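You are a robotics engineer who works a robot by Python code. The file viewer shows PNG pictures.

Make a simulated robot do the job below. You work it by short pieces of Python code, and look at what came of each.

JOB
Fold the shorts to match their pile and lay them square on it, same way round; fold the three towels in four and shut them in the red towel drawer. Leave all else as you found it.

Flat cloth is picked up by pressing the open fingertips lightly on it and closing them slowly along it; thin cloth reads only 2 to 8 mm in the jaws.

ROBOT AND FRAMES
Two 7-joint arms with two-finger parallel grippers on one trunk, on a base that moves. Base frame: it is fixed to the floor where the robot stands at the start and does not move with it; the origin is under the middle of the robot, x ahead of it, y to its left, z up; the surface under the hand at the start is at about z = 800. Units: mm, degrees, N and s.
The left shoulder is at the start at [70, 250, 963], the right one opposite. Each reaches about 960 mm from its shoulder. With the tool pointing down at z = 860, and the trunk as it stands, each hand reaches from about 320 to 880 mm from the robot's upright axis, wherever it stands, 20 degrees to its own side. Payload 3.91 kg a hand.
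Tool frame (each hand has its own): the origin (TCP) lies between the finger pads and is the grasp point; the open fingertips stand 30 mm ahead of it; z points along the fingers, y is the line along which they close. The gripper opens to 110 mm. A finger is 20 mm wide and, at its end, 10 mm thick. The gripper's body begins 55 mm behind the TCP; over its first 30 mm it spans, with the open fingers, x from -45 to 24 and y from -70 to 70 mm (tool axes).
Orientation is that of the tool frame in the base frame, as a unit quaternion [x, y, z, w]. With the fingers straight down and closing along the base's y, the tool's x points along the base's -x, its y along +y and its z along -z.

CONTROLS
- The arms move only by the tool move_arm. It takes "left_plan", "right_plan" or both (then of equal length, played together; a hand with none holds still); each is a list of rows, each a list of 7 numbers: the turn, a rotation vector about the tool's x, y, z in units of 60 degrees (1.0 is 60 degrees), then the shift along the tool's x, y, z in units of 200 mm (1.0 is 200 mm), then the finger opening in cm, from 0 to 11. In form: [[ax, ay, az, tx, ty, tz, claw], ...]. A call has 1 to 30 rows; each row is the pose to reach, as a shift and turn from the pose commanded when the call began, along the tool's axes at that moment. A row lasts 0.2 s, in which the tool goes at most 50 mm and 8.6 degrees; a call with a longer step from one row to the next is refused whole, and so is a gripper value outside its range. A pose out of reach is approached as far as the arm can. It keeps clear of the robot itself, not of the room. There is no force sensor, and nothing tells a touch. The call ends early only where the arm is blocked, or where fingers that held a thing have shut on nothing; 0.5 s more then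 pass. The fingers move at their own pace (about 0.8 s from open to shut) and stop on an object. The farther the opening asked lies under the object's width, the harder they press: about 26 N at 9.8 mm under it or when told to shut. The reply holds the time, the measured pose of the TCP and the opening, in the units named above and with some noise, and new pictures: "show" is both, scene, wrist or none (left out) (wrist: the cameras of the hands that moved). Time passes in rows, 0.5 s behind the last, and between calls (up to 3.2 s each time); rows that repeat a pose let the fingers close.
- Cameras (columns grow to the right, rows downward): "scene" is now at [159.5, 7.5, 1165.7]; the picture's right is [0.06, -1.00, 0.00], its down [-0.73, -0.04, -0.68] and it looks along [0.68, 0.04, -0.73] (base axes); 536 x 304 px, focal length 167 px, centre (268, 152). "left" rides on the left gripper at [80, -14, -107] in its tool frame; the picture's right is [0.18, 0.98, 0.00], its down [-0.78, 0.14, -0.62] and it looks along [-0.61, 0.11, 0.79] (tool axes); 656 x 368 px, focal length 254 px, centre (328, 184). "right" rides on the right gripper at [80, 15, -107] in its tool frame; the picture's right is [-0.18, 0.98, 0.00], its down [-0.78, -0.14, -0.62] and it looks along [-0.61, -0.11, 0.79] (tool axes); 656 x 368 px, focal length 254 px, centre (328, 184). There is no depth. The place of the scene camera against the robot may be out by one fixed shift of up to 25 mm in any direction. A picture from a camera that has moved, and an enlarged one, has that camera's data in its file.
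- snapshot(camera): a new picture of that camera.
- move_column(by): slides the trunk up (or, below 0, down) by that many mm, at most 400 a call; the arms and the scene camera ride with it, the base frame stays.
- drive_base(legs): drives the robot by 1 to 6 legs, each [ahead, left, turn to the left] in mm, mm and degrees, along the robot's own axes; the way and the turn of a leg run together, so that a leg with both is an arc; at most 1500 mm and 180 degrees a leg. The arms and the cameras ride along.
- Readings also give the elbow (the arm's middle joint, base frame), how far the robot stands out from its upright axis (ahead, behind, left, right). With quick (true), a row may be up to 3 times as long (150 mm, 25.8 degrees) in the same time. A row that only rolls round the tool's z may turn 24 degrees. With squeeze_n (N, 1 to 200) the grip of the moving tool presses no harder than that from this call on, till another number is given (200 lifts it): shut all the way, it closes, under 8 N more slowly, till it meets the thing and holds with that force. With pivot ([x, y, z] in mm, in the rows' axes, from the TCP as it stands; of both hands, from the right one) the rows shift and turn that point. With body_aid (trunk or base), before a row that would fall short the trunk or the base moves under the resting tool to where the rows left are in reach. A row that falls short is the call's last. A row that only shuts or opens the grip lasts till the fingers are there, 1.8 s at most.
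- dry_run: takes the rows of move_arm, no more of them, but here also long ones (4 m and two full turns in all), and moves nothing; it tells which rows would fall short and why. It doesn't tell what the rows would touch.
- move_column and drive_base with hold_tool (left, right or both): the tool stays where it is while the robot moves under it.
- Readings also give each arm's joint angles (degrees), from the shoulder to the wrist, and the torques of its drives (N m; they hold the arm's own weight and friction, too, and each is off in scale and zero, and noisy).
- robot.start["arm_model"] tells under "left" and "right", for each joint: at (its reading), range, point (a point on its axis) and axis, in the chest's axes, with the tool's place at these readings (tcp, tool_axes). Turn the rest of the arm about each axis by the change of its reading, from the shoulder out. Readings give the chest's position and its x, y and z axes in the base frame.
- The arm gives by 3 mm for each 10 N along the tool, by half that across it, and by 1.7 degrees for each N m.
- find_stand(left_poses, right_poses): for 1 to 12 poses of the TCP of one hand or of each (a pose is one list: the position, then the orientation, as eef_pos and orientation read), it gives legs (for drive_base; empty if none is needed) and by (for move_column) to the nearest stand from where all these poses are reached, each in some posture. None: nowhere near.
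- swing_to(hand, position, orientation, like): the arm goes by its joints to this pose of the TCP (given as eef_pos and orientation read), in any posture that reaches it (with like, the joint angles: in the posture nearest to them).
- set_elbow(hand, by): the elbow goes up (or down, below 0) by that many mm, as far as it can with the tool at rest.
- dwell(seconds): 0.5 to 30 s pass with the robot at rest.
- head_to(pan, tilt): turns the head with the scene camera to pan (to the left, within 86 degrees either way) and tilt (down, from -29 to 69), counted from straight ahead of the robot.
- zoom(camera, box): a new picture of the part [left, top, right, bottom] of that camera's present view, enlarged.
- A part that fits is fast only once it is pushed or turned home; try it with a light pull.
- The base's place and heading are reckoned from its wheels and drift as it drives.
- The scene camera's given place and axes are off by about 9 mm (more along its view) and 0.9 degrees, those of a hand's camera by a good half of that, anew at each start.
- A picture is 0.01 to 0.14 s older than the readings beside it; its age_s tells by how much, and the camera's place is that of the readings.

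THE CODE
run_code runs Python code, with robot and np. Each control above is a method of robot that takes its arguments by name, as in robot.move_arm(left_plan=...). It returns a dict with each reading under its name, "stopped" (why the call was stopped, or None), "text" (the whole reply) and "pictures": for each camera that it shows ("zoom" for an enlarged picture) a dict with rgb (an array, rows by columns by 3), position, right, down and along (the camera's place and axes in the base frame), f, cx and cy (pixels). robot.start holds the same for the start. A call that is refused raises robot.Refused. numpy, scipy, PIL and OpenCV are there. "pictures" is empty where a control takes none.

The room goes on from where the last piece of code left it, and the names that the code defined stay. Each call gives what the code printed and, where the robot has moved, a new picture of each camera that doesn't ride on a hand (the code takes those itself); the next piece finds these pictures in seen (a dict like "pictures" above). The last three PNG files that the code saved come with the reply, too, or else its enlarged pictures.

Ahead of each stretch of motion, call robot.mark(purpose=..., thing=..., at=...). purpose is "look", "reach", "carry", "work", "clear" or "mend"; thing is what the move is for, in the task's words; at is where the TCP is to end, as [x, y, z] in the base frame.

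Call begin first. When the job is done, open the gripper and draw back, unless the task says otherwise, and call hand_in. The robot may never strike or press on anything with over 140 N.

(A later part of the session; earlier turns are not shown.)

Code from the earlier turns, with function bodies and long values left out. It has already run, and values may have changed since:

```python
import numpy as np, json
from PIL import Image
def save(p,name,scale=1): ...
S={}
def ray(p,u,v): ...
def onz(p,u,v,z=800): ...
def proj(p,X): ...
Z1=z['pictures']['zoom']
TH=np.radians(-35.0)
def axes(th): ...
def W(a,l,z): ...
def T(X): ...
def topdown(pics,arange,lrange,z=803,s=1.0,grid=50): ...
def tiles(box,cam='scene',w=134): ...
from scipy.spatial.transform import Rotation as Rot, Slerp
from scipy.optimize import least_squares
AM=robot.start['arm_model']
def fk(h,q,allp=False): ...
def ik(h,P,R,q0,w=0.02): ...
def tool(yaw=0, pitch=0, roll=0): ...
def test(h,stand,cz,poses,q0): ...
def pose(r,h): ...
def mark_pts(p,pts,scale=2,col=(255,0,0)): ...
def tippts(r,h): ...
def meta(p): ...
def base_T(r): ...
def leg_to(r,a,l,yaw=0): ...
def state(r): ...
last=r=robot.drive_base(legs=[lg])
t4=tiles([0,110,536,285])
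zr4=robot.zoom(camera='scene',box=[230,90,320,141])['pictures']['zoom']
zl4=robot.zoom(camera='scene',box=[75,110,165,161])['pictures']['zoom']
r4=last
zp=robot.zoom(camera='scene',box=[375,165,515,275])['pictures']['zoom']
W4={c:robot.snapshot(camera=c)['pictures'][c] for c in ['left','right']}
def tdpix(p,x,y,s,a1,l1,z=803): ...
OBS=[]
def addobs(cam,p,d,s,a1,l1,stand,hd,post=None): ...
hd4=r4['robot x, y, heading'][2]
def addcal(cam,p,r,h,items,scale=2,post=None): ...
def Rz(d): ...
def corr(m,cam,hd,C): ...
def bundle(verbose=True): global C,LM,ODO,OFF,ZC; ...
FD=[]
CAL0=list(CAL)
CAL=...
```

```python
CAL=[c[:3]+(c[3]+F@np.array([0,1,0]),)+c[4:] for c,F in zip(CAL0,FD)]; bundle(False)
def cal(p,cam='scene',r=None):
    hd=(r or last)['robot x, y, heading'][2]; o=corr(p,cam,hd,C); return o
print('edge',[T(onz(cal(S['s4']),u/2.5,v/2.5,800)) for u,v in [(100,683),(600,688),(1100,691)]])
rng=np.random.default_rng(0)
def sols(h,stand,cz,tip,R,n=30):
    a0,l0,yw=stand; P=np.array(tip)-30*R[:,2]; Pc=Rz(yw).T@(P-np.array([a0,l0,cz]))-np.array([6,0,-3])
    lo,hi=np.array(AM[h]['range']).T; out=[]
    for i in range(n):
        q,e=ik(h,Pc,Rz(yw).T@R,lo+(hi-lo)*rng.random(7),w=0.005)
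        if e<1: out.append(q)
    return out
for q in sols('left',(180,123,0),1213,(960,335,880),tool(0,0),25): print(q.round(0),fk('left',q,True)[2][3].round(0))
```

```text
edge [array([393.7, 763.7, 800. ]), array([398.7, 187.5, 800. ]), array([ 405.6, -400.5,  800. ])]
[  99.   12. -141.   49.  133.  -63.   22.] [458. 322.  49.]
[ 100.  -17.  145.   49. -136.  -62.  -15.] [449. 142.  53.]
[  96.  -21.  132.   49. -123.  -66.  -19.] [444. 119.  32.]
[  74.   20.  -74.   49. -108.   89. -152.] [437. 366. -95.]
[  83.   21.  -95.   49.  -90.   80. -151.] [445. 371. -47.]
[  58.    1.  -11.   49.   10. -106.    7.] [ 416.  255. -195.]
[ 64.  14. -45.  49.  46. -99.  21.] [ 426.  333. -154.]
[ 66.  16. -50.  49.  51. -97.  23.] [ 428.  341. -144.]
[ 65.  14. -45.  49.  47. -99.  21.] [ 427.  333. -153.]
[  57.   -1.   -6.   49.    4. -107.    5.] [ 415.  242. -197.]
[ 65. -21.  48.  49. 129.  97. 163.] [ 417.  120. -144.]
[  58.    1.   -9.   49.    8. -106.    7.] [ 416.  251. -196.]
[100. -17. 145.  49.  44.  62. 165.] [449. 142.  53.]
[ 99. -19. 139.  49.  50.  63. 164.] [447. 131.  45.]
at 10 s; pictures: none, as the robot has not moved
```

```python
RT=Rz(np.degrees(TH))
CMD={}; GW={'left':110,'right':110}
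def sync(r,hs=('left','right')):
    for h in hs:
        P,R=pose(r,h); CMD[h]=(RT.T@(P+30*R[:,2]),RT.T@R)   # fingertip pose, table frame
def tipnow(r,h):
    P,R=pose(r,h); return RT.T@(P+30*R[:,2])
from scipy.interpolate import CubicSpline, PchipInterpolator
def spline(h,wps,us=None):
    # wps: list of (tip,R or None,w or None); begins at the commanded pose
    P=[CMD[h][0]];R=[CMD[h][1]];w=[GW[h]]
    for t,r_,w_ in wps: P.append(np.array(t,float));R.append(R[-1] if r_ is None else r_);w.append(w[-1] if w_ is None else w_)
    P=np.array(P)
    if us is None:
        d=[max(np.linalg.norm(P[i+1]-P[i]),np.degrees(Rot.from_matrix(R[i].T@R[i+1]).magnitude())*4,abs(w[i+1]-w[i])*0.5,1) for i in range(len(P)-1)]
        us=np.r_[0,np.cumsum(d)]; us/=us[-1]
    fp=PchipInterpolator(us,P); sl=Slerp(us,Rot.from_matrix(np.array(R)))
    return lambda u:(fp(u),sl(min(max(u,0),1)).as_matrix(),float(np.interp(u,us,w)))
def sample(fs,v=45,om=8,ease=True,dw=25):
    us=np.linspace(0,1,201); cost=np.zeros(200)
    for h,f in fs.items():
        Q=[f(u) for u in us]; tcp=np.array([q[0]-30*q[1][:,2] for q in Q])
        c=np.maximum(np.linalg.norm(np.diff(tcp,axis=0),axis=1)/v,[np.degrees(Rot.from_matrix(Q[i][1].T@Q[i+1][1]).magnitude())/om for i in range(200)])
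        c=np.maximum(c,np.abs(np.diff([q[2] for q in Q]))/dw)
        cost=np.maximum(cost,c)
    s=np.r_[0,np.cumsum(cost+1e-9)]; tot=s[-1]
    if ease and tot>1.5:
        n=int(np.ceil(tot+1.1)); wt=np.ones(n); wt[0]=0.55; wt[-1]=0.35
    else: n=max(1,int(np.ceil(tot-1e-6))); wt=np.ones(n)
    uu=np.interp(np.cumsum(wt)/wt.sum()*tot,s,us)
    return {h:[f(u) for u in uu] for h,f in fs.items()}
def torows(h,seq):
    t0,R0_=CMD[h]; P0=t0-30*R0_[:,2]; rows=[]
    for t,R,w in seq:
        rv=np.degrees(Rot.from_matrix(R0_.T@R).as_rotvec())/60; sh=R0_.T@(np.array(t)-30*R[:,2]-P0)/200
        rows.append([float(x) for x in rv]+[float(x) for x in sh]+[float(np.clip(w/10,0,11))])
    return rows
def play(seqs,dry=False,show='none',quiet=False,**kw):
    global last
    n=len(next(iter(seqs.values())))
    if dry:
        r=robot.dry_run(**{h+'_plan':torows(h,s[:30] if n<=30 else [s[int(round(i))] for i in np.linspace(0,n-1,30)]) for h,s in seqs.items()}); print(n,'rows;',r['text']); return r
    for i in range(0,n,30):
        r=robot.move_arm(**{h+'_plan':torows(h,s[i:i+30]) for h,s in seqs.items()},show=show,**kw); last=r
        for h,s in seqs.items(): e=s[i:i+30][-1]; CMD[h]=(np.array(e[0],float),e[1]); GW[h]=e[2]
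        if r['stopped']: print('STOPPED',r['stopped'],r['text']); sync(r,seqs.keys()); raise RuntimeError('stopped')
    if not quiet:
        state(r)
        for h in seqs: print(h,'off cmd',tipnow(r,h)-CMD[h][0])
        if not r['text'].startswith('t:'): print(r['text'][:400])
    return r
def go(v=45,om=8,dry=False,ease=True,us=None,**hands):
    return play(sample({h:spline(h,w,us) for h,w in hands.items()},v,om,ease),dry=dry)
def wrist(hs=('left','right')):
    return {c:cal(robot.snapshot(camera=c)['pictures'][c],c) for c in hs}
def mk(purpose,thing,tip): robot.mark(purpose=purpose,thing=thing,at=[float(x) for x in RT@(np.array(tip,float)+[0,0,30])])
sync(last)
go(right=[((950,-30,1000),tool(0,20),80),((1066,-77,865),tool(0,27),60)],dry=True)
mk('reach','the shorts',(1072,-77,803))
go(right=[((950,-30,1000),tool(0,20),80),((1066,-77,865),tool(0,27),60)])
mk('reach','the shorts',(965,330,802))
R=RT@tool(0,5); P=RT@np.array([963,330,875.])-30*R[:,2]
last=r=robot.swing_to(hand='left',position=P.tolist(),orientation=Rot.from_matrix(R).as_quat().tolist(),like=[85,25,-95,52,-92,76,-149]); state(r)
CMD['left']=(np.array([963,330,875.]),tool(0,5))
Wc=wrist()
Image.fromarray(np.vstack([mark_pts(Wc[c],tippts(last,c)) for c in ['right','left']])).save('z3.png')
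```

```text
13 rows; every row is in reach
t 13.9 stopped None base [179.7 123.4   0.2] chest z 1212.8
left tip [ 652.6  490.8 1070.6] z [   0.    1. -100.] y [ -1. 100.   1.] w 110.0 q [ -26.  124.   24.  120.  -67.   70. -139.] tau [13.2 11.8  7.4 -5.  -0.1 -0.1  0. ]
right tip [1067.2  -77.6  864.5] z [ 45.  -0. -89.] y [  0. 100.  -0.] w 61.4 q [  78.   18.  -90.   45. -110.   56. -146.] tau [22.5  0.7  4.8  1.5 -0.1 -0.3  0.1]
right off cmd [ 1.2 -0.6 -0.5]
t 19.4 stopped None base [179.7 123.4   0.2] chest z 1212.9
left tip [962.4 330.5 874.8] z [   9.   -0. -100.] y [  0. 100.  -0.] w 110.0 q [  83.   23.  -95.   57.  -94.   75. -146.] tau [29.8  0.2  7.8 -1.6 -0.1 -0.1 -0. ]
right tip [1067.4  -78.   864.1] z [ 45.   0. -89.] y [ -0. 100.  -0.] w 61.4 q [  78.   18.  -90.   46. -110.   56. -146.] tau [22.6  1.2  4.9  1.6 -0.2 -0.4  0.1]
at 19 s; pictures: scene, z3.png
```

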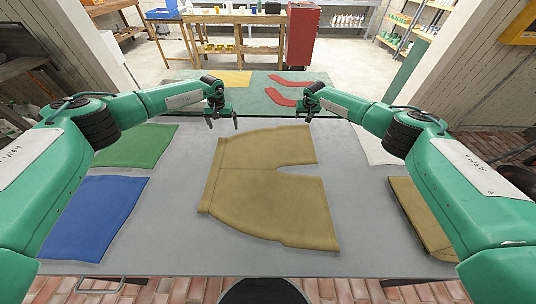

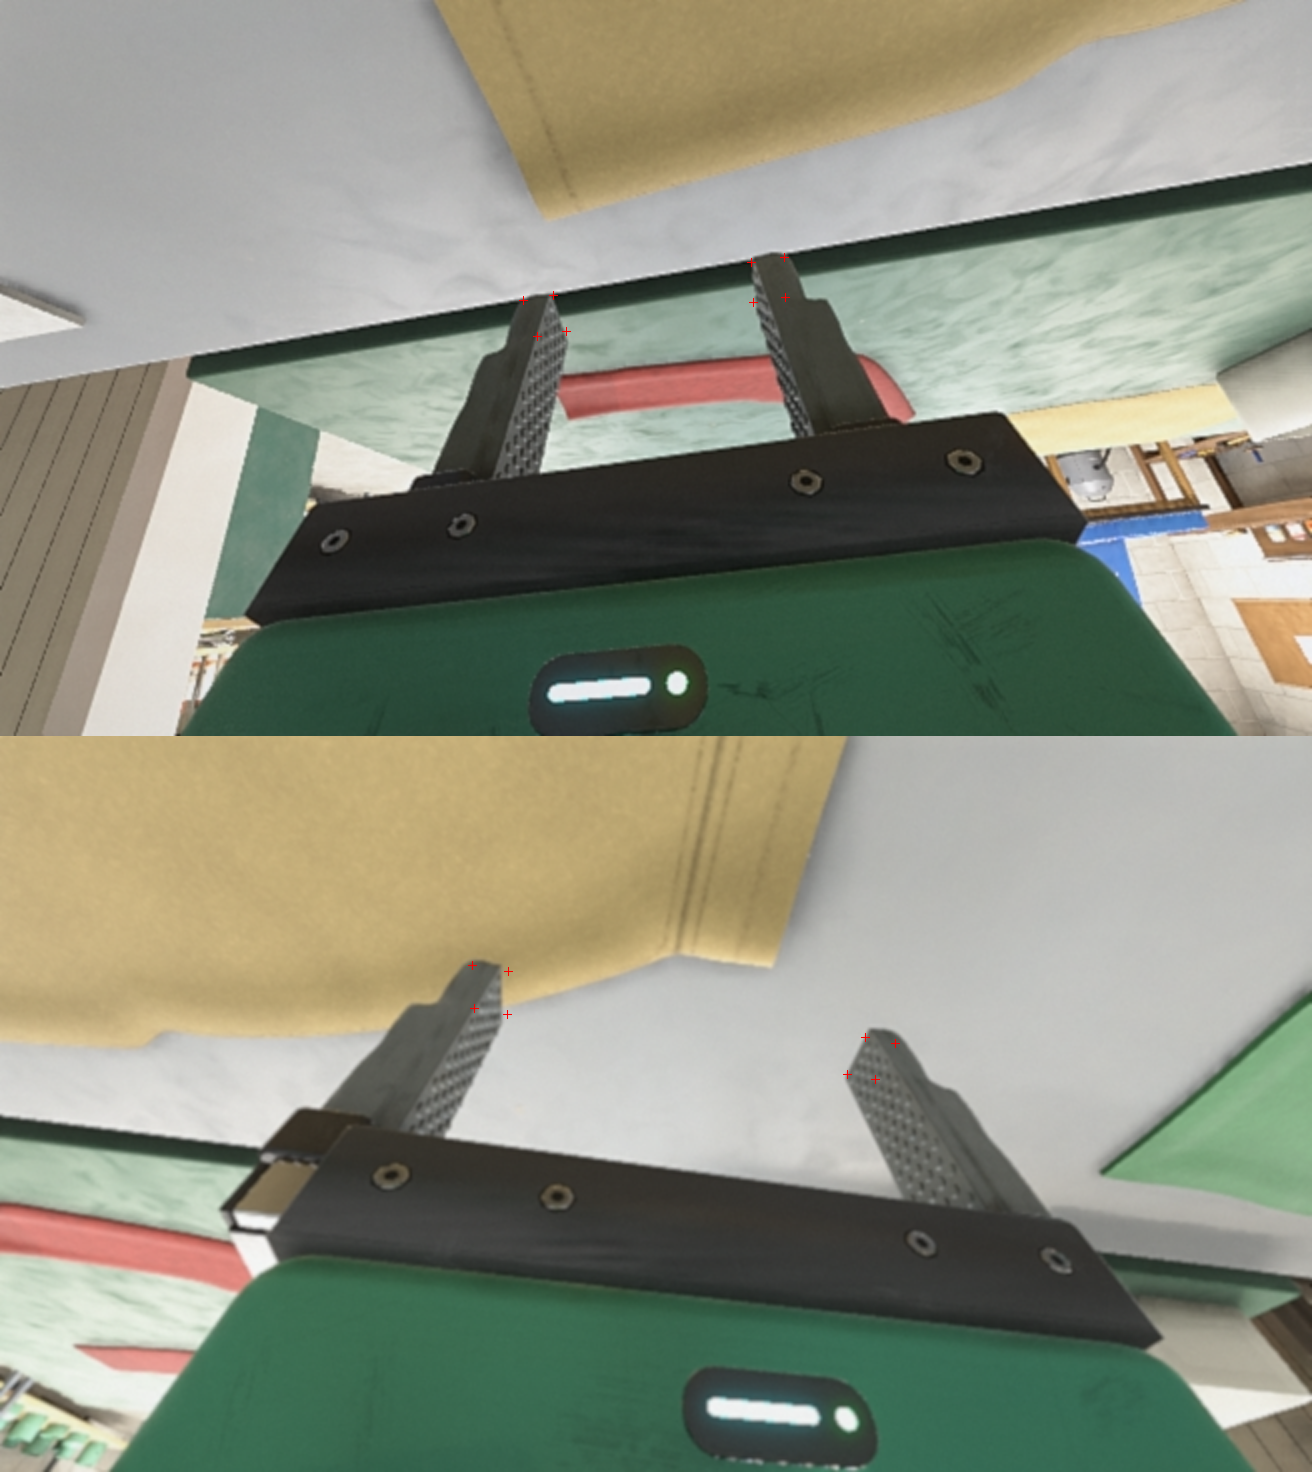

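```python
for z in (800,805,810):
    print(z,'hem corner',T(onz(Wc['right'],548/2,219/2,z)),'edge',T(onz(Wc['right'],760/2,163/2,z)),'waist',T(onz(Wc['left'],773/2,(967-736)/2,z)),T(onz(Wc['left'],677/2,(953-736)/2,z)),T(onz(Wc['left'],600/2,(977-736)/2,z)))
za=robot.zoom(camera='scene',box=[180,95,270,146])['pictures']['zoom']
zb=robot.zoom(camera='scene',box=[265,90,355,141])['pictures']['zoom']
r5=last; W5={c:robot.snapshot(camera=c)['pictures'][c] for c in ['left','right']}
Image.fromarray(np.vstack([mark_pts(cal(za),tippts(last,'left')),mark_pts(cal(zb),tippts(last,'right'))])).save('z1.png')
```

```text
800 hem corner [1093.1 -122.   800. ] edge [1083.5  -33.3  800. ] waist [973.  371.7 800. ] [975.2 329.1 800. ] [993.6 297.5 800. ]
805 hem corner [1087.8 -120.1  805. ] edge [1078.5  -34.3  805. ] waist [970.7 370.2 805. ] [972.8 328.6 805. ] [990.7 297.8 805. ]
810 hem corner [1082.5 -118.2  810. ] edge [1073.5  -35.4  810. ] waist [968.3 368.7 810. ] [970.4 328.1 810. ] [987.9 298.1 810. ]
at 19 s; pictures: z1.png
```

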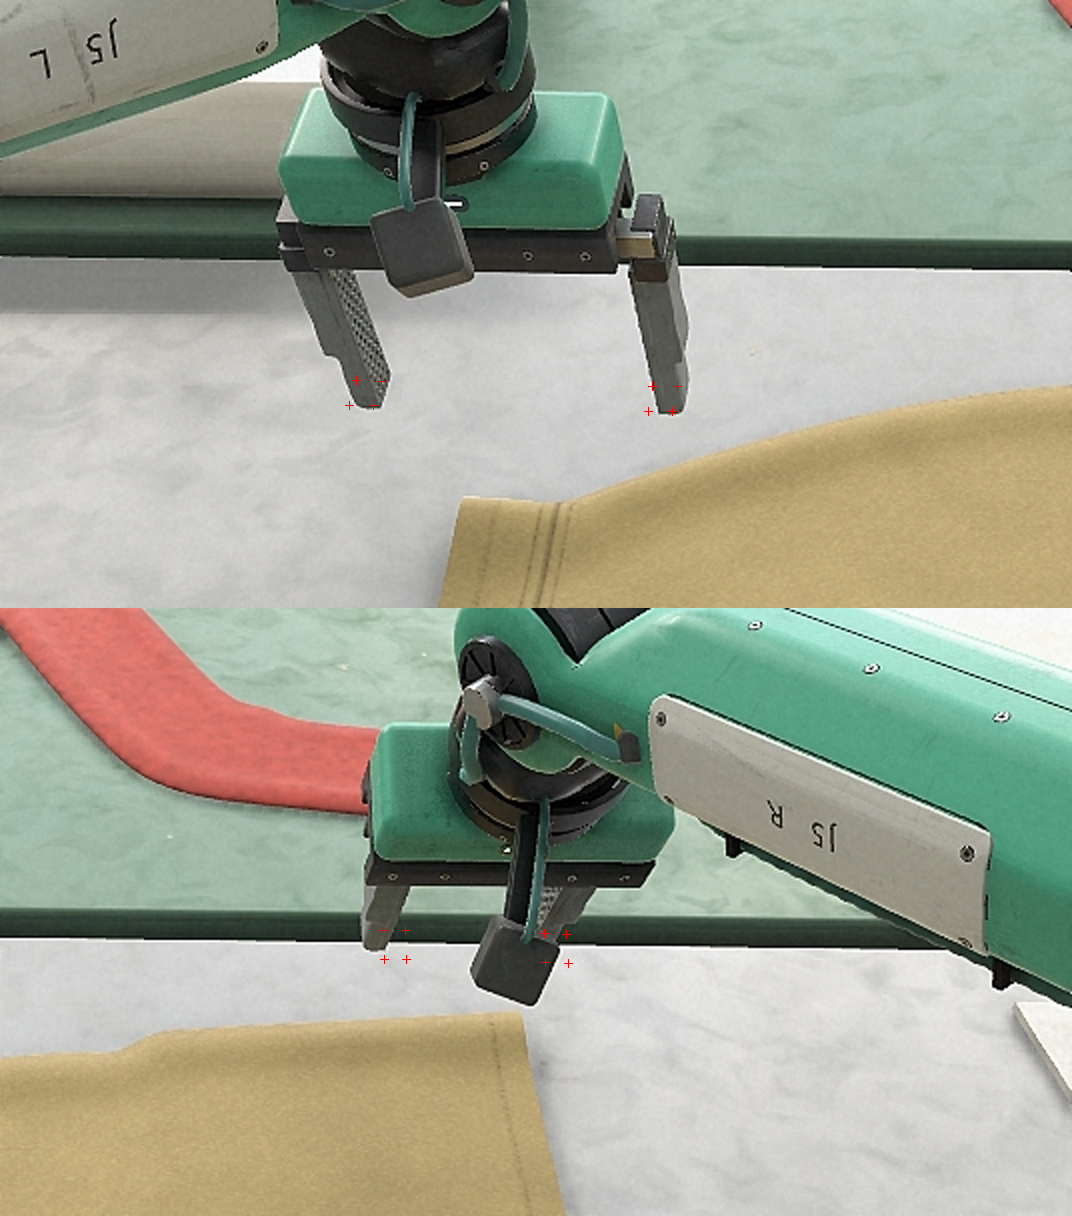

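```python
mk('reach','the shorts',(1074,-82,804))
go(v=25,left=[((961,332,825),None,60),((961,332,802),None,60)],right=[((1072,-82,826),None,60),((1074,-82,804),None,60)])
Wc=wrist()
Image.fromarray(np.vstack([mark_pts(Wc[c],[]) for c in ['right','left']])).save('z3.png')
```

```text
t 21.0 stopped None base [179.7 123.4   0.2] chest z 1213.0
left tip [960.6 332.4 802.2] z [   9.   -0. -100.] y [  0. 100.  -0.] w 59.4 q [  77.   21.  -96.   52.  -96.   70. -148.] tau [28.7 -0.3  7.2 -1.5 -0.1 -0.1 -0. ]
right tip [1075.7  -83.1  803.6] z [ 45.   0. -89.] y [ -0. 100.  -0.] w 60.3 q [  74.   13.  -90.   34. -109.   50. -152.] tau [21.5  0.8  3.1  2.  -0.1 -0.3  0.1]
left off cmd [-0.4  0.4  0.2]
right off cmd [ 1.7 -1.1 -0.4]
at 21 s; pictures: scene, z3.png
```

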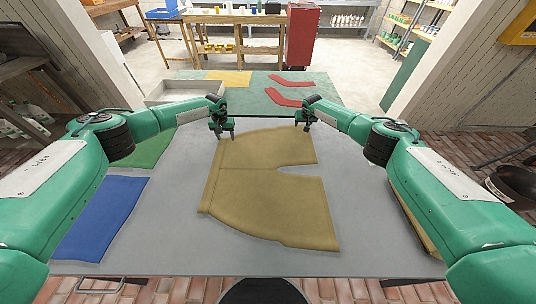

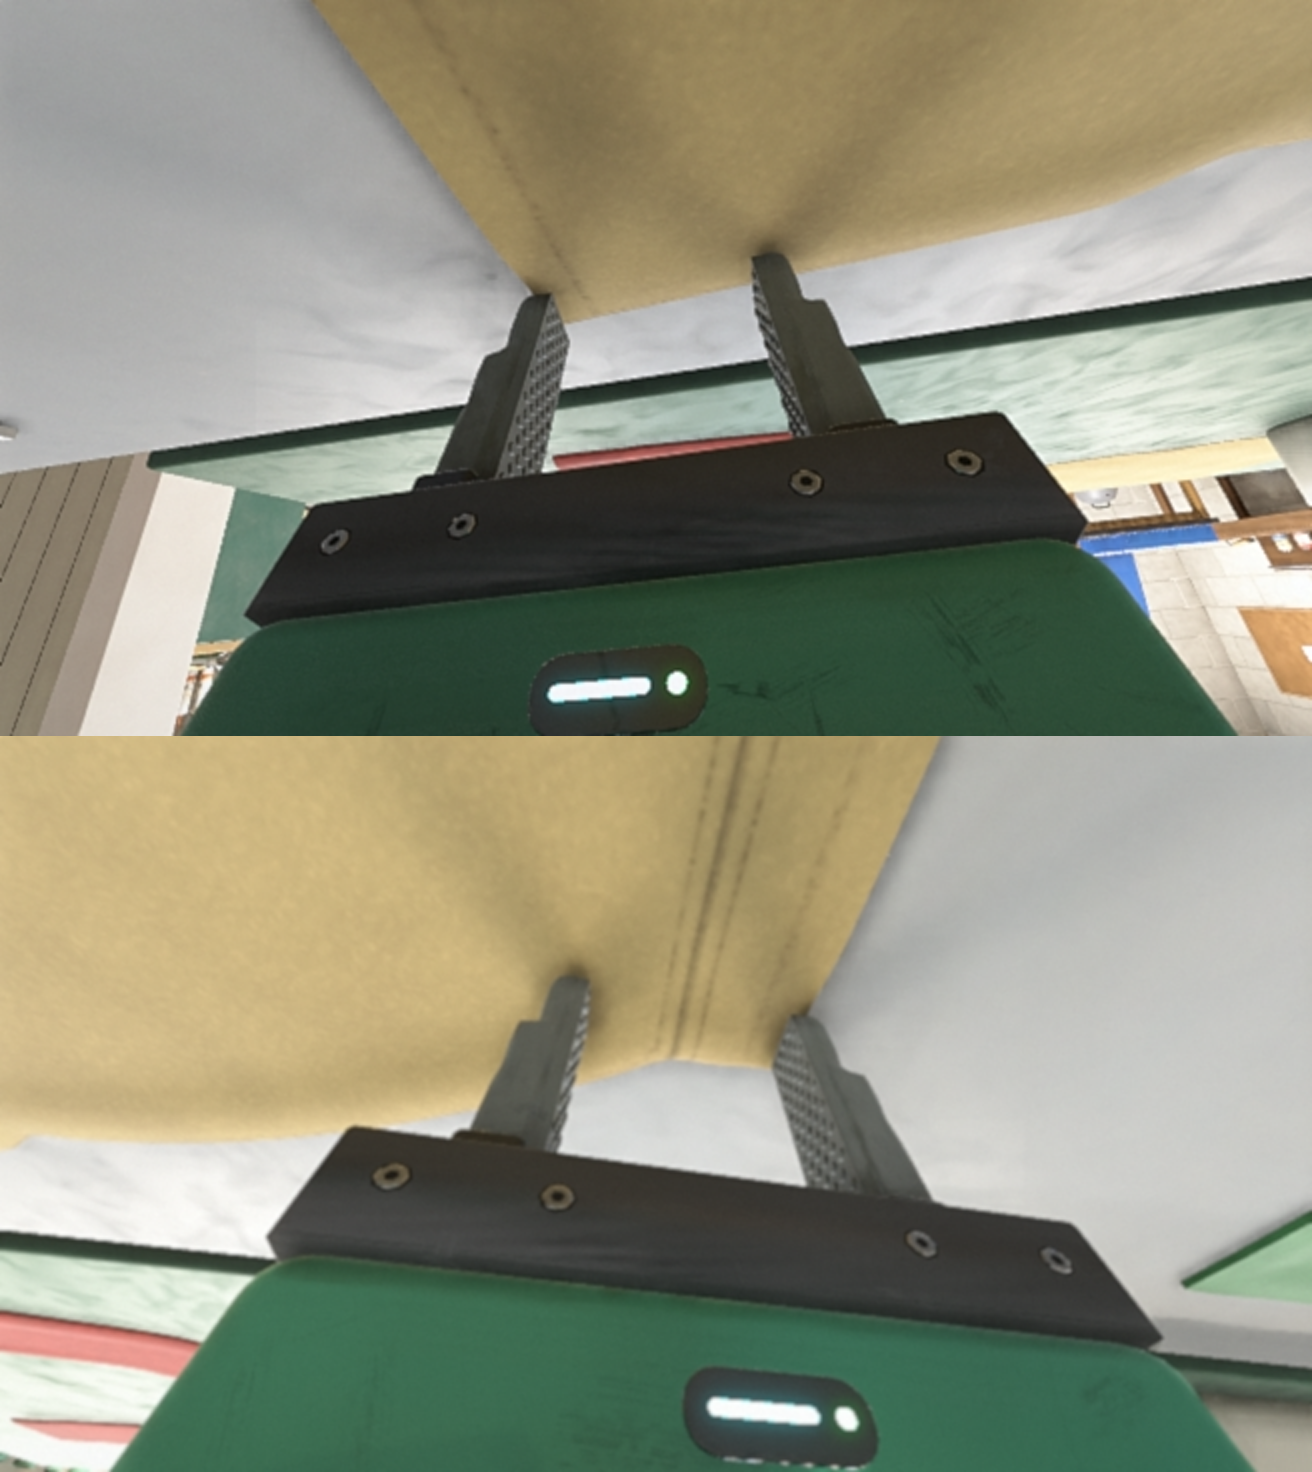

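```python
def tri(obs):
    A=np.zeros((3,3));b=np.zeros(3)
    for p,u,v in obs:
        o,d=ray(p,u,v); M=np.eye(3)-np.outer(d,d); A+=M; b+=M@o
    X=np.linalg.solve(A,b); return T(X),[np.round(proj(p,X)-[u,v],1) for p,u,v in obs]
L5=cal(W5['left'],'left');R5=cal(W5['right'],'right')
print(tri([(L5,677/2,217/2),(Wc['left'],672/2,321/2)]))
print(tri([(L5,1101/2,435/2),(Wc['left'],1182/2,546/2)]))
print(tri([(R5,580/2,211/2),(Wc['right'],593/2,316/2)]))
print(tri([(R5,84/2,320/2),(Wc['right'],14/2,428/2)]))
a=robot.zoom(camera='right',box=[230,90,420,197])['pictures']['zoom']; b=robot.zoom(camera='left',box=[250,85,440,192])['pictures']['zoom']
Image.fromarray(np.vstack([mark_pts(a,[],1.6),mark_pts(b,[],1.6)])).save('z3.png')
```

```text
(array([974.5, 329.6, 801.1]), [array([ 0.8, -0. ]), array([-1. , -0.1])])
(array([1061.4,  609.9,  797.4]), [array([ 0. , -0.1]), array([0., 0.])])
(array([1102.6, -110.1,  789.8]), [array([ 0.6, -0. ]), array([-0.6,  0.1])])
(array([1107.5, -367.8,  797.7]), [array([-0.6, -0.2]), array([0.7, 0.2])])
at 21 s; pictures: z3.png
```

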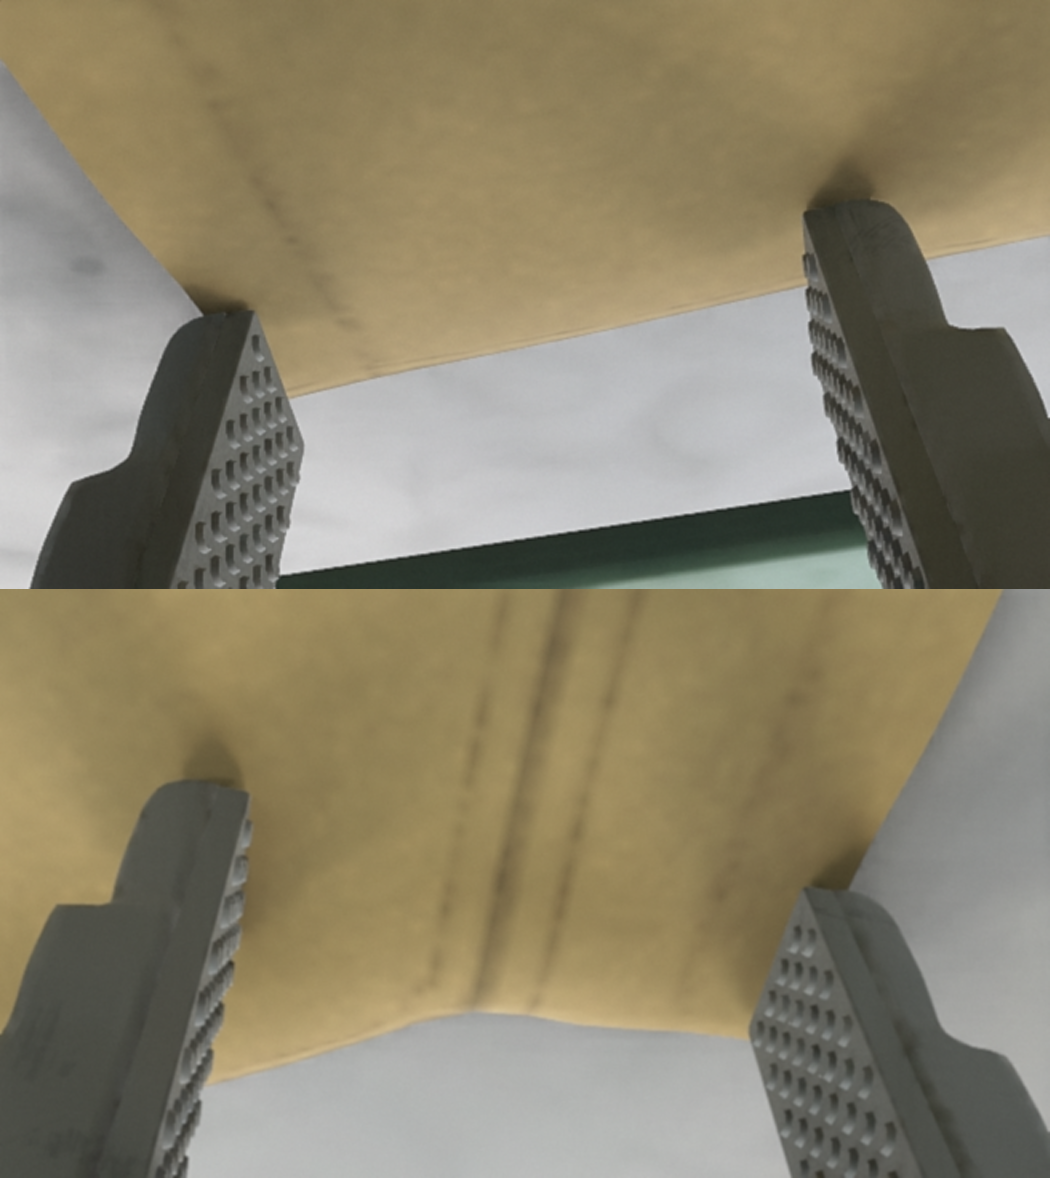

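```python
go(left=[((961,332,798),None,60)],right=[((1073,-82,799.5),None,60)])
a=robot.zoom(camera='right',box=[230,90,420,197])['pictures']['zoom']; b=robot.zoom(camera='left',box=[250,85,440,192])['pictures']['zoom']
Image.fromarray(np.vstack([mark_pts(a,[],1.4),mark_pts(b,[],1.4)])).save('z3.png')
```

```text
t 21.4 stopped None base [179.7 123.4   0.2] chest z 1213.1
left tip [960.7 332.3 800.6] z [   9.   -0. -100.] y [  0. 100.  -0.] w 59.2 q [  77.   21.  -96.   51.  -96.   70. -148.] tau [25.8  0.2  5.6 -1.5 -0.1 -0.2 -0. ]
right tip [1075.5  -83.1  803.3] z [ 46.  -0. -89.] y [  0. 100.  -0.] w 60.3 q [  74.   13.  -90.   34. -109.   50. -152.] tau [16.6  0.5  2.5  1.8  0.6  0.2  0.1]
left off cmd [-0.3  0.3  2.6]
right off cmd [ 2.5 -1.1  3.8]
at 21 s; pictures: scene, z3.png
```

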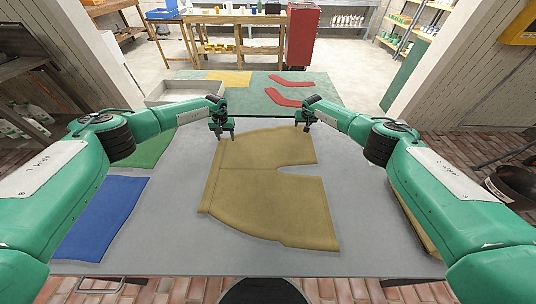

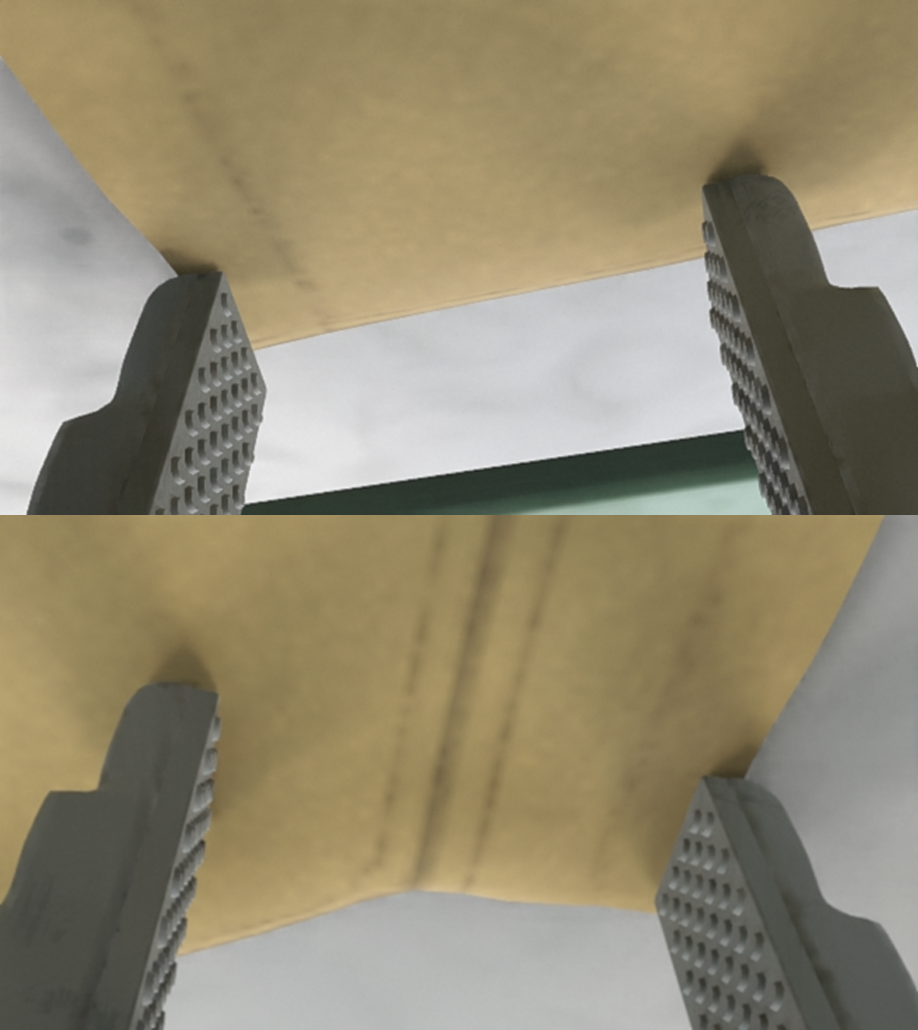

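```python
def pinch_seq(h,shift,n=6,hold=2,wend=0):
    t,R=CMD[h]; w0=GW[h]; shift=np.array(shift,float); s=[]
    for i in range(1,n+1):
        u=i/n; s.append((t+shift*u,R,w0*(1-u) if i<n else wend))
    return s+[s[-1]]*(hold-1)
mk('work','the shorts',(1073,-55,800))
play({'left':pinch_seq('left',(0,-26,0)),'right':pinch_seq('right',(0,26,0))})
Wc=wrist()
Image.fromarray(np.vstack([mark_pts(Wc[c],[]) for c in ['right','left']])).save('z3.png')
z=robot.zoom(camera='scene',box=[185,110,355,206])['pictures']['zoom']; save(z,'z1.png',2)
```

```text
t 23.4 stopped None base [179.7 123.4   0.2] chest z 1213.0
left tip [960.4 306.8 800.2] z [   9.    1. -100.] y [ -1. 100.   1.] w 10.8 q [  77.   18.  -96.   50.  -96.   70. -146.] tau [26.8 -1.1  6.  -0.8  0.  -0.2  0. ]
right tip [1075.6  -58.   803.6] z [ 46.  -0. -89.] y [  1. 100.   0.] w 4.4 q [  74.   11.  -90.   32. -110.   50. -150.] tau [17.1 -0.5  2.1  1.8  0.7  0.1  0.1]
left off cmd [-0.6  0.8  2.2]
right off cmd [ 2.6 -2.   4.1]
at 23 s; pictures: scene, z3.png, z1.png
```

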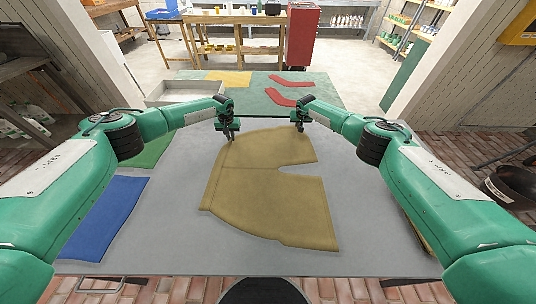

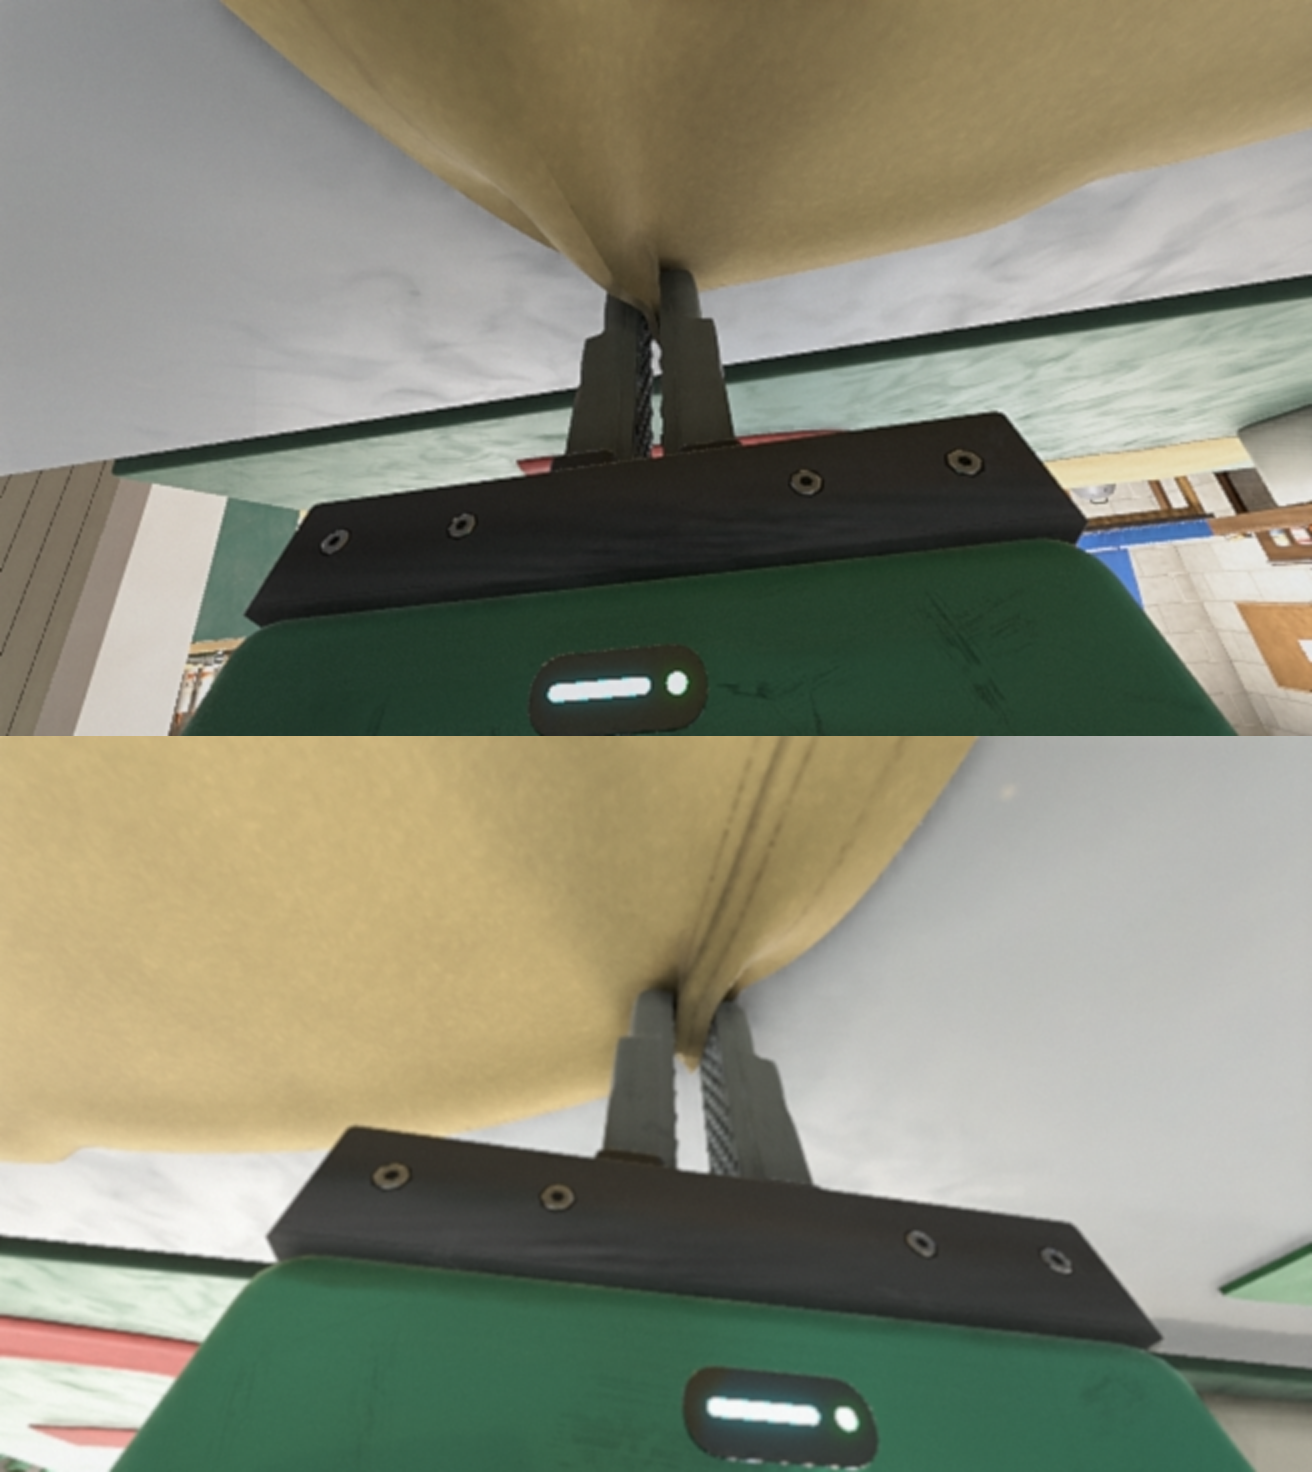

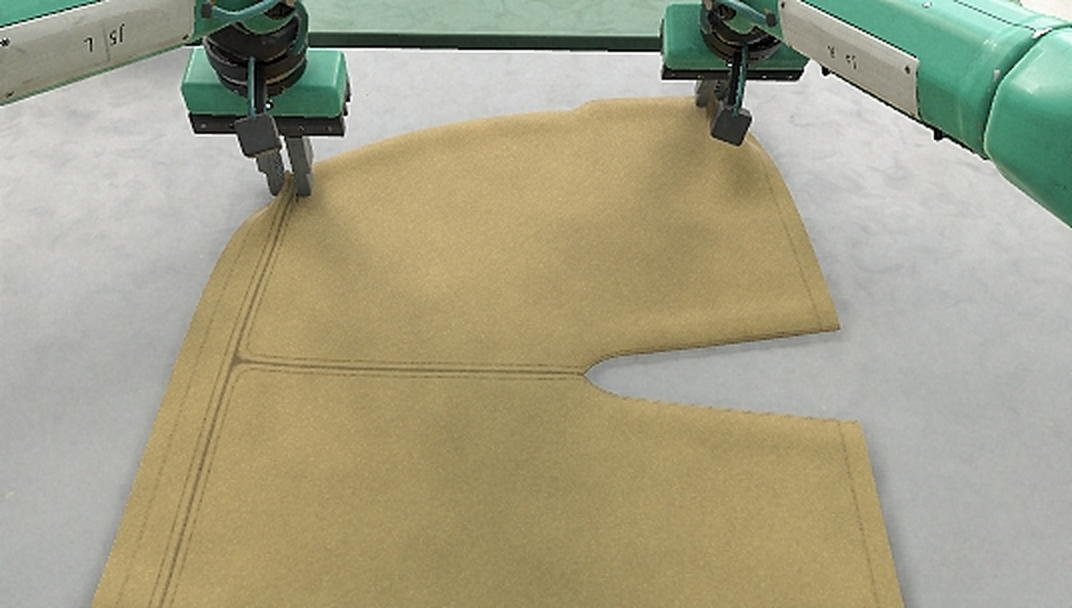

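```python
for pt in (45,35):
  test('right',(80,123,0),1213,[((725,-56,1045),tool(0,35)),((600,-56,960),tool(0,40)),((495,-56,815),tool(0,pt))],last['right_joint angles'])
  test('left',(80,123,0),1213,[((725,306,950),tool(0,30)),((600,306,815),tool(0,pt))],last['left_joint angles'])
mk('work','the shorts',(827,-56,1043))
go(v=40,us=[0,0.12,0.55,1],left=[((957,306,818),tool(0,7),0),((895,306,890),tool(0,17),0),((822,306,948),tool(0,27),0)],
   right=[((1062,-56,828),tool(0,28),0),((958,-56,945),tool(0,31),0),((827,-56,1043),tool(0,35),0)])
z=robot.zoom(camera='scene',box=[150,80,400,222])['pictures']['zoom']; save(z,'z1.png',2)
```

```text
right (725, -56, 1045) err 0.0 [  87.   45.  -84.  114. -123.   82. -109.] elbow [ 365. -518.  -14.]
right (600, -56, 960) err 0.0 [  75.   50.  -91.  136. -145.   86.  -92.] elbow [ 328. -547.  -68.]
right (495, -56, 815) err 33.7 [  92.   21. -145.  138. -162.   88.  -39.] elbow [ 444. -384.   -3.]
left (725, 306, 950) err 0.0 [  81.   44.  -90.  111. -127.   75. -109.] elbow [363. 514. -45.]
left (600, 306, 815) err 19.3 [  98.   27. -145.  126. -162.   70.  -47.] elbow [428. 419.  36.]
right (725, -56, 1045) err 0.0 [  87.   45.  -84.  114. -123.   82. -109.] elbow [ 365. -518.  -14.]
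right (600, -56, 960) err 0.0 [  75.   50.  -91.  136. -145.   86.  -92.] elbow [ 328. -547.  -68.]
right (495, -56, 815) err 3.6 [  94.   29. -145.  138. -162.   76.  -46.] elbow [ 422. -435.   10.]
left (725, 306, 950) err 0.0 [  81.   44.  -90.  111. -127.   75. -109.] elbow [363. 514. -45.]
left (600, 306, 815) err 0.0 [  63.   48.  -99.  125. -158.   75.  -90.] elbow [ 315.  535. -128.]
t 25.9 stopped None base [179.7 123.4   0.2] chest z 1210.2
left tip [821.4 305.3 947.8] z [ 45.   0. -89.] y [ -0. 100.   0.] w 10.6 q [  90.   43. -100.  110. -120.   72. -106.] tau [22.5  0.1  9.4 -1.1 -0.5 -0.1  0.1]
right tip [ 828.3  -57.9 1042.3] z [ 57.   0. -82.] y [ -0. 100.   0.] w 4.4 q [  93.   46.  -92.  115. -121.   78. -107.] tau [15.4  0.5  6.8  0.8 -0.8 -0.3  0.1]
left off cmd [-0.6 -0.7 -0.2]
right off cmd [ 1.3 -1.9 -0.7]
at 26 s; pictures: scene, z1.png
```

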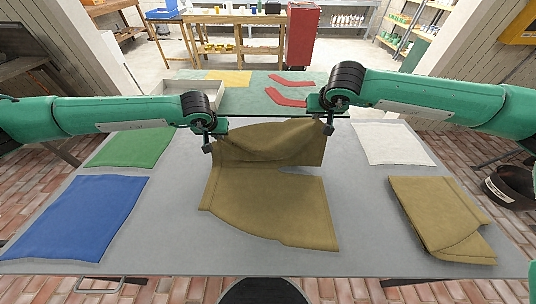

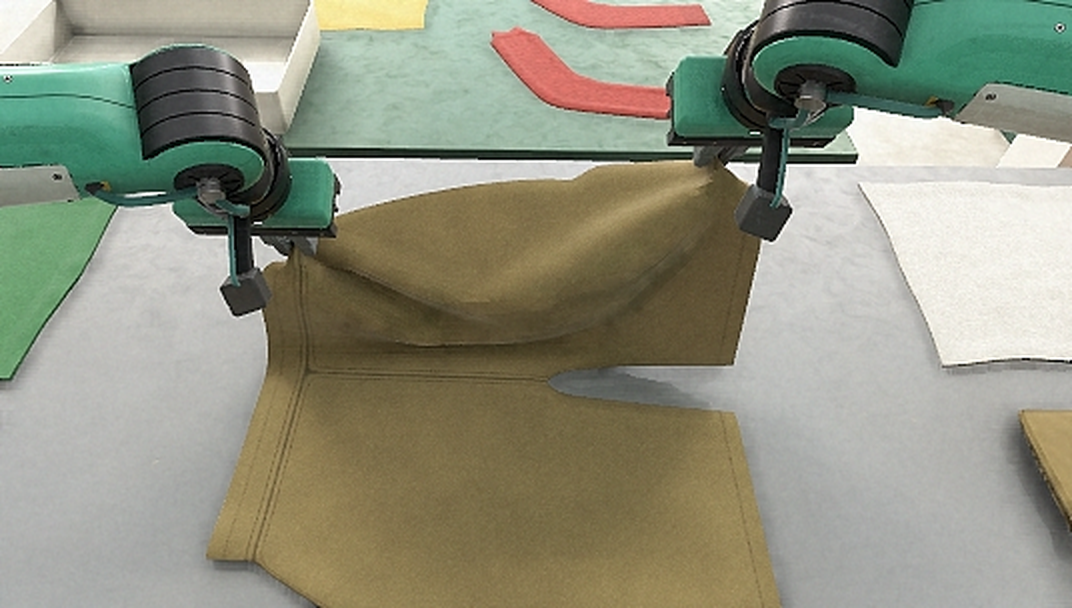

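```python
Wc=wrist()
Image.fromarray(np.vstack([mark_pts(Wc[c],[],1.6) for c in ['right','left']])).save('z3.png')
P6=cal(seen['scene']); t6=[cal(t) for t in tiles([380,160,510,275])]; r6=last
Image.fromarray(topdown([P6]+t6,(380,800),(-720,-330),z=822,s=2,grid=50)).save('top.png')
```

```text
at 28 s; pictures: z3.png, top.png
```

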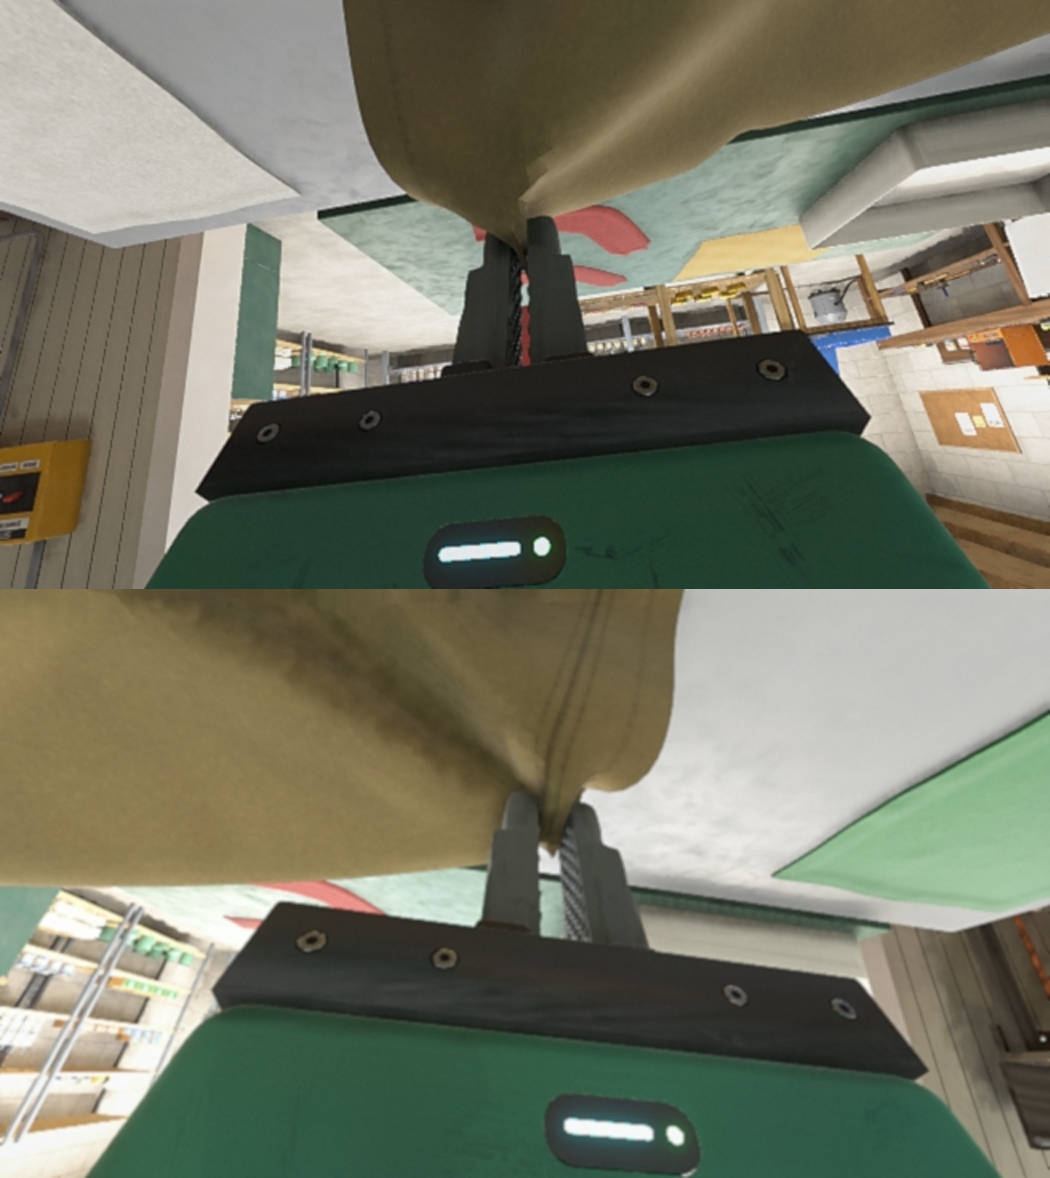

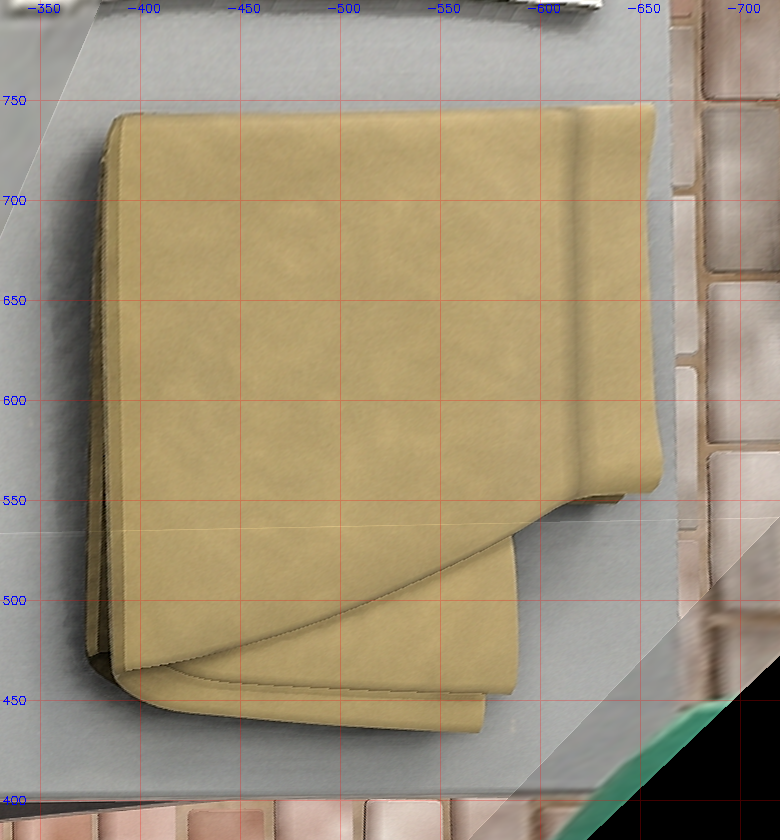

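```python
def tool2(h,psi,p,rho):
    s=-1 if h=='left' else 1     # psi: fingers yaw inward; rho: roll that takes the pinched edge inward and then toward me
    return tool(s*psi,p)@Rot.from_euler('z',-s*rho,degrees=True).as_matrix()
print(-tool2('left',0,0,90)[:,0],-tool2('right',0,0,90)[:,0])
def ikc(h,stand,cz,tip,R,q0):
    # IK that, like the controller, shuns joint limits
    a0,l0,yw=stand; P=np.array(tip)-30*R[:,2]; Pc=Rz(yw).T@(P-np.array([a0,l0,cz]))-np.array([6,0,-3]); Rc=Rz(yw).T@R
    lo,hi=np.array(AM[h]['range']).T
    def f(q):
        p,r=fk(h,q); return np.r_[p-Pc,Rot.from_matrix(r@Rc.T).as_rotvec()*300,(q-q0)*0.01,0.08*np.maximum(0,np.maximum(lo+20-q,q-hi+20))]
    s=least_squares(f,np.clip(q0,lo+2.1,hi-2.1),bounds=(lo+2,hi-2)); return s.x,np.linalg.norm(s.fun[:6])
for a0 in (180,80):
  for h,tip in (('left',(600,312,825)),('right',(500,-62,825))):
    for psi,rho in [(30,80),(50,60),(50,80),(70,50),(70,70),(90,40),(90,60)]:
        R=tool2(h,psi,45,rho); q,e=ikc(h,(a0,123,0),1210,tip,R,np.array(last[h+'_joint angles']))
        print(a0,h,psi,rho,'c',(-R[:,0]*100).round(0),'err %.1f'%e,q.round(0),fk(h,q,True)[2][3].round(0))
```

```text
[ 0. -1. -0.] [ 0.  1. -0.]
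180 left 30 80 c [-39. -91.  12.] err 68.3 [  97.   52. -138.  138. -162.   51. -170.] [325. 554.  17.]
180 left 50 60 c [-44. -83.  35.] err 51.6 [ 102.   57. -145.  133. -162.   26. -170.] [291. 579.  33.]
180 left 50 80 c [-68. -73.  12.] err 100.8 [ 105.   42. -145.  135. -162.   38. -170.] [364. 510.  63.]
180 left 70 50 c [-56. -69.  45.] err 59.1 [ 100.   53. -145.  127. -162.   11. -170.] [315. 562.  30.]
180 left 70 70 c [-80. -55.  24.] err 127.3 [ 104.   41. -145.  130. -162.   22. -170.] [371. 502.  64.]
180 left 90 40 c [-64. -54.  54.] err 87.8 [  98.   48. -145.  119. -162.   -4. -170.] [343. 538.  24.]
180 left 90 60 c [-87. -35.  35.] err 153.9 [ 103.   38. -145.  122. -162.    2. -170.] [382. 488.  60.]
180 right 30 80 c [-39.  91.  12.] err 109.3 [  88.   50. -135.  142. -162.   58. -170.] [ 335. -548.  -21.]
180 right 50 60 c [-44.  83.  35.] err 86.7 [  98.   59. -145.  142. -162.   34. -170.] [ 285. -587.   16.]
180 right 50 80 c [-68.  73.  12.] err 123.1 [ 100.   40. -145.  142. -162.   46. -170.] [ 378. -500.   41.]
180 right 70 50 c [-56.  69.  45.] err 85.4 [  98.   54. -145.  141. -162.   27. -170.] [ 309. -569.   17.]
180 right 70 70 c [-80.  55.  24.] err 137.5 [ 102.   38. -145.  142. -162.   36. -170.] [ 385. -488.   53.]
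180 right 90 40 c [-64.  54.  54.] err 103.5 [  96.   48. -145.  135. -162.   15. -170.] [ 341. -543.   15.]
180 right 90 60 c [-87.  35.  35.] err 158.7 [ 104.   34. -145.  141. -162.   26. -170.] [ 398. -467.   64.]
80 left 30 80 c [-39. -91.  12.] err 41.0 [  98.   48. -138.  125. -162.   39. -170.] [342. 539.  28.]
80 left 50 60 c [-44. -83.  35.] err 21.6 [ 100.   53. -141.  120. -162.   16. -170.] [317. 560.  29.]
80 left 50 80 c [-68. -73.  12.] err 80.7 [ 105.   41. -145.  120. -162.   23. -170.] [370. 502.  68.]
80 left 70 50 c [-56. -69.  45.] err 28.7 [ 101.   48. -145.  112. -162.   -3. -170.] [339. 540.  39.]
80 left 70 70 c [-80. -55.  24.] err 107.3 [ 104.   40. -145.  112. -162.    2. -170.] [376. 496.  62.]
80 left 90 40 c [-64. -54.  54.] err 65.6 [  98.   43. -145.  102. -162.  -20. -170.] [365. 515.  28.]
80 left 90 60 c [-87. -35.  35.] err 131.5 [ 101.   37. -145.  100. -162.  -21. -170.] [391. 480.  48.]
80 right 30 80 c [-39.  91.  12.] err 66.9 [  96.   51. -136.  138. -162.   52. -170.] [ 329. -554.   12.]
80 right 50 60 c [-44.  83.  35.] err 50.2 [ 101.   57. -144.  133. -162.   27. -170.] [ 294. -580.   28.]
80 right 50 80 c [-68.  73.  12.] err 97.7 [ 105.   42. -145.  135. -162.   38. -170.] [ 366. -510.   63.]
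80 right 70 50 c [-56.  69.  45.] err 55.7 [ 100.   53. -145.  127. -162.   12. -170.] [ 318. -562.   30.]
80 right 70 70 c [-80.  55.  24.] err 123.6 [ 105.   40. -145.  130. -162.   22. -170.] [ 373. -501.   64.]
80 right 90 40 c [-64.  54.  54.] err 84.3 [  98.   47. -145.  119. -162.   -3. -170.] [ 346. -537.   24.]
80 right 90 60 c [-87.  35.  35.] err 150.1 [ 103.   38. -145.  122. -162.    3. -170.] [ 384. -487.   60.]
at 28 s; pictures: none, as the robot has not moved
```

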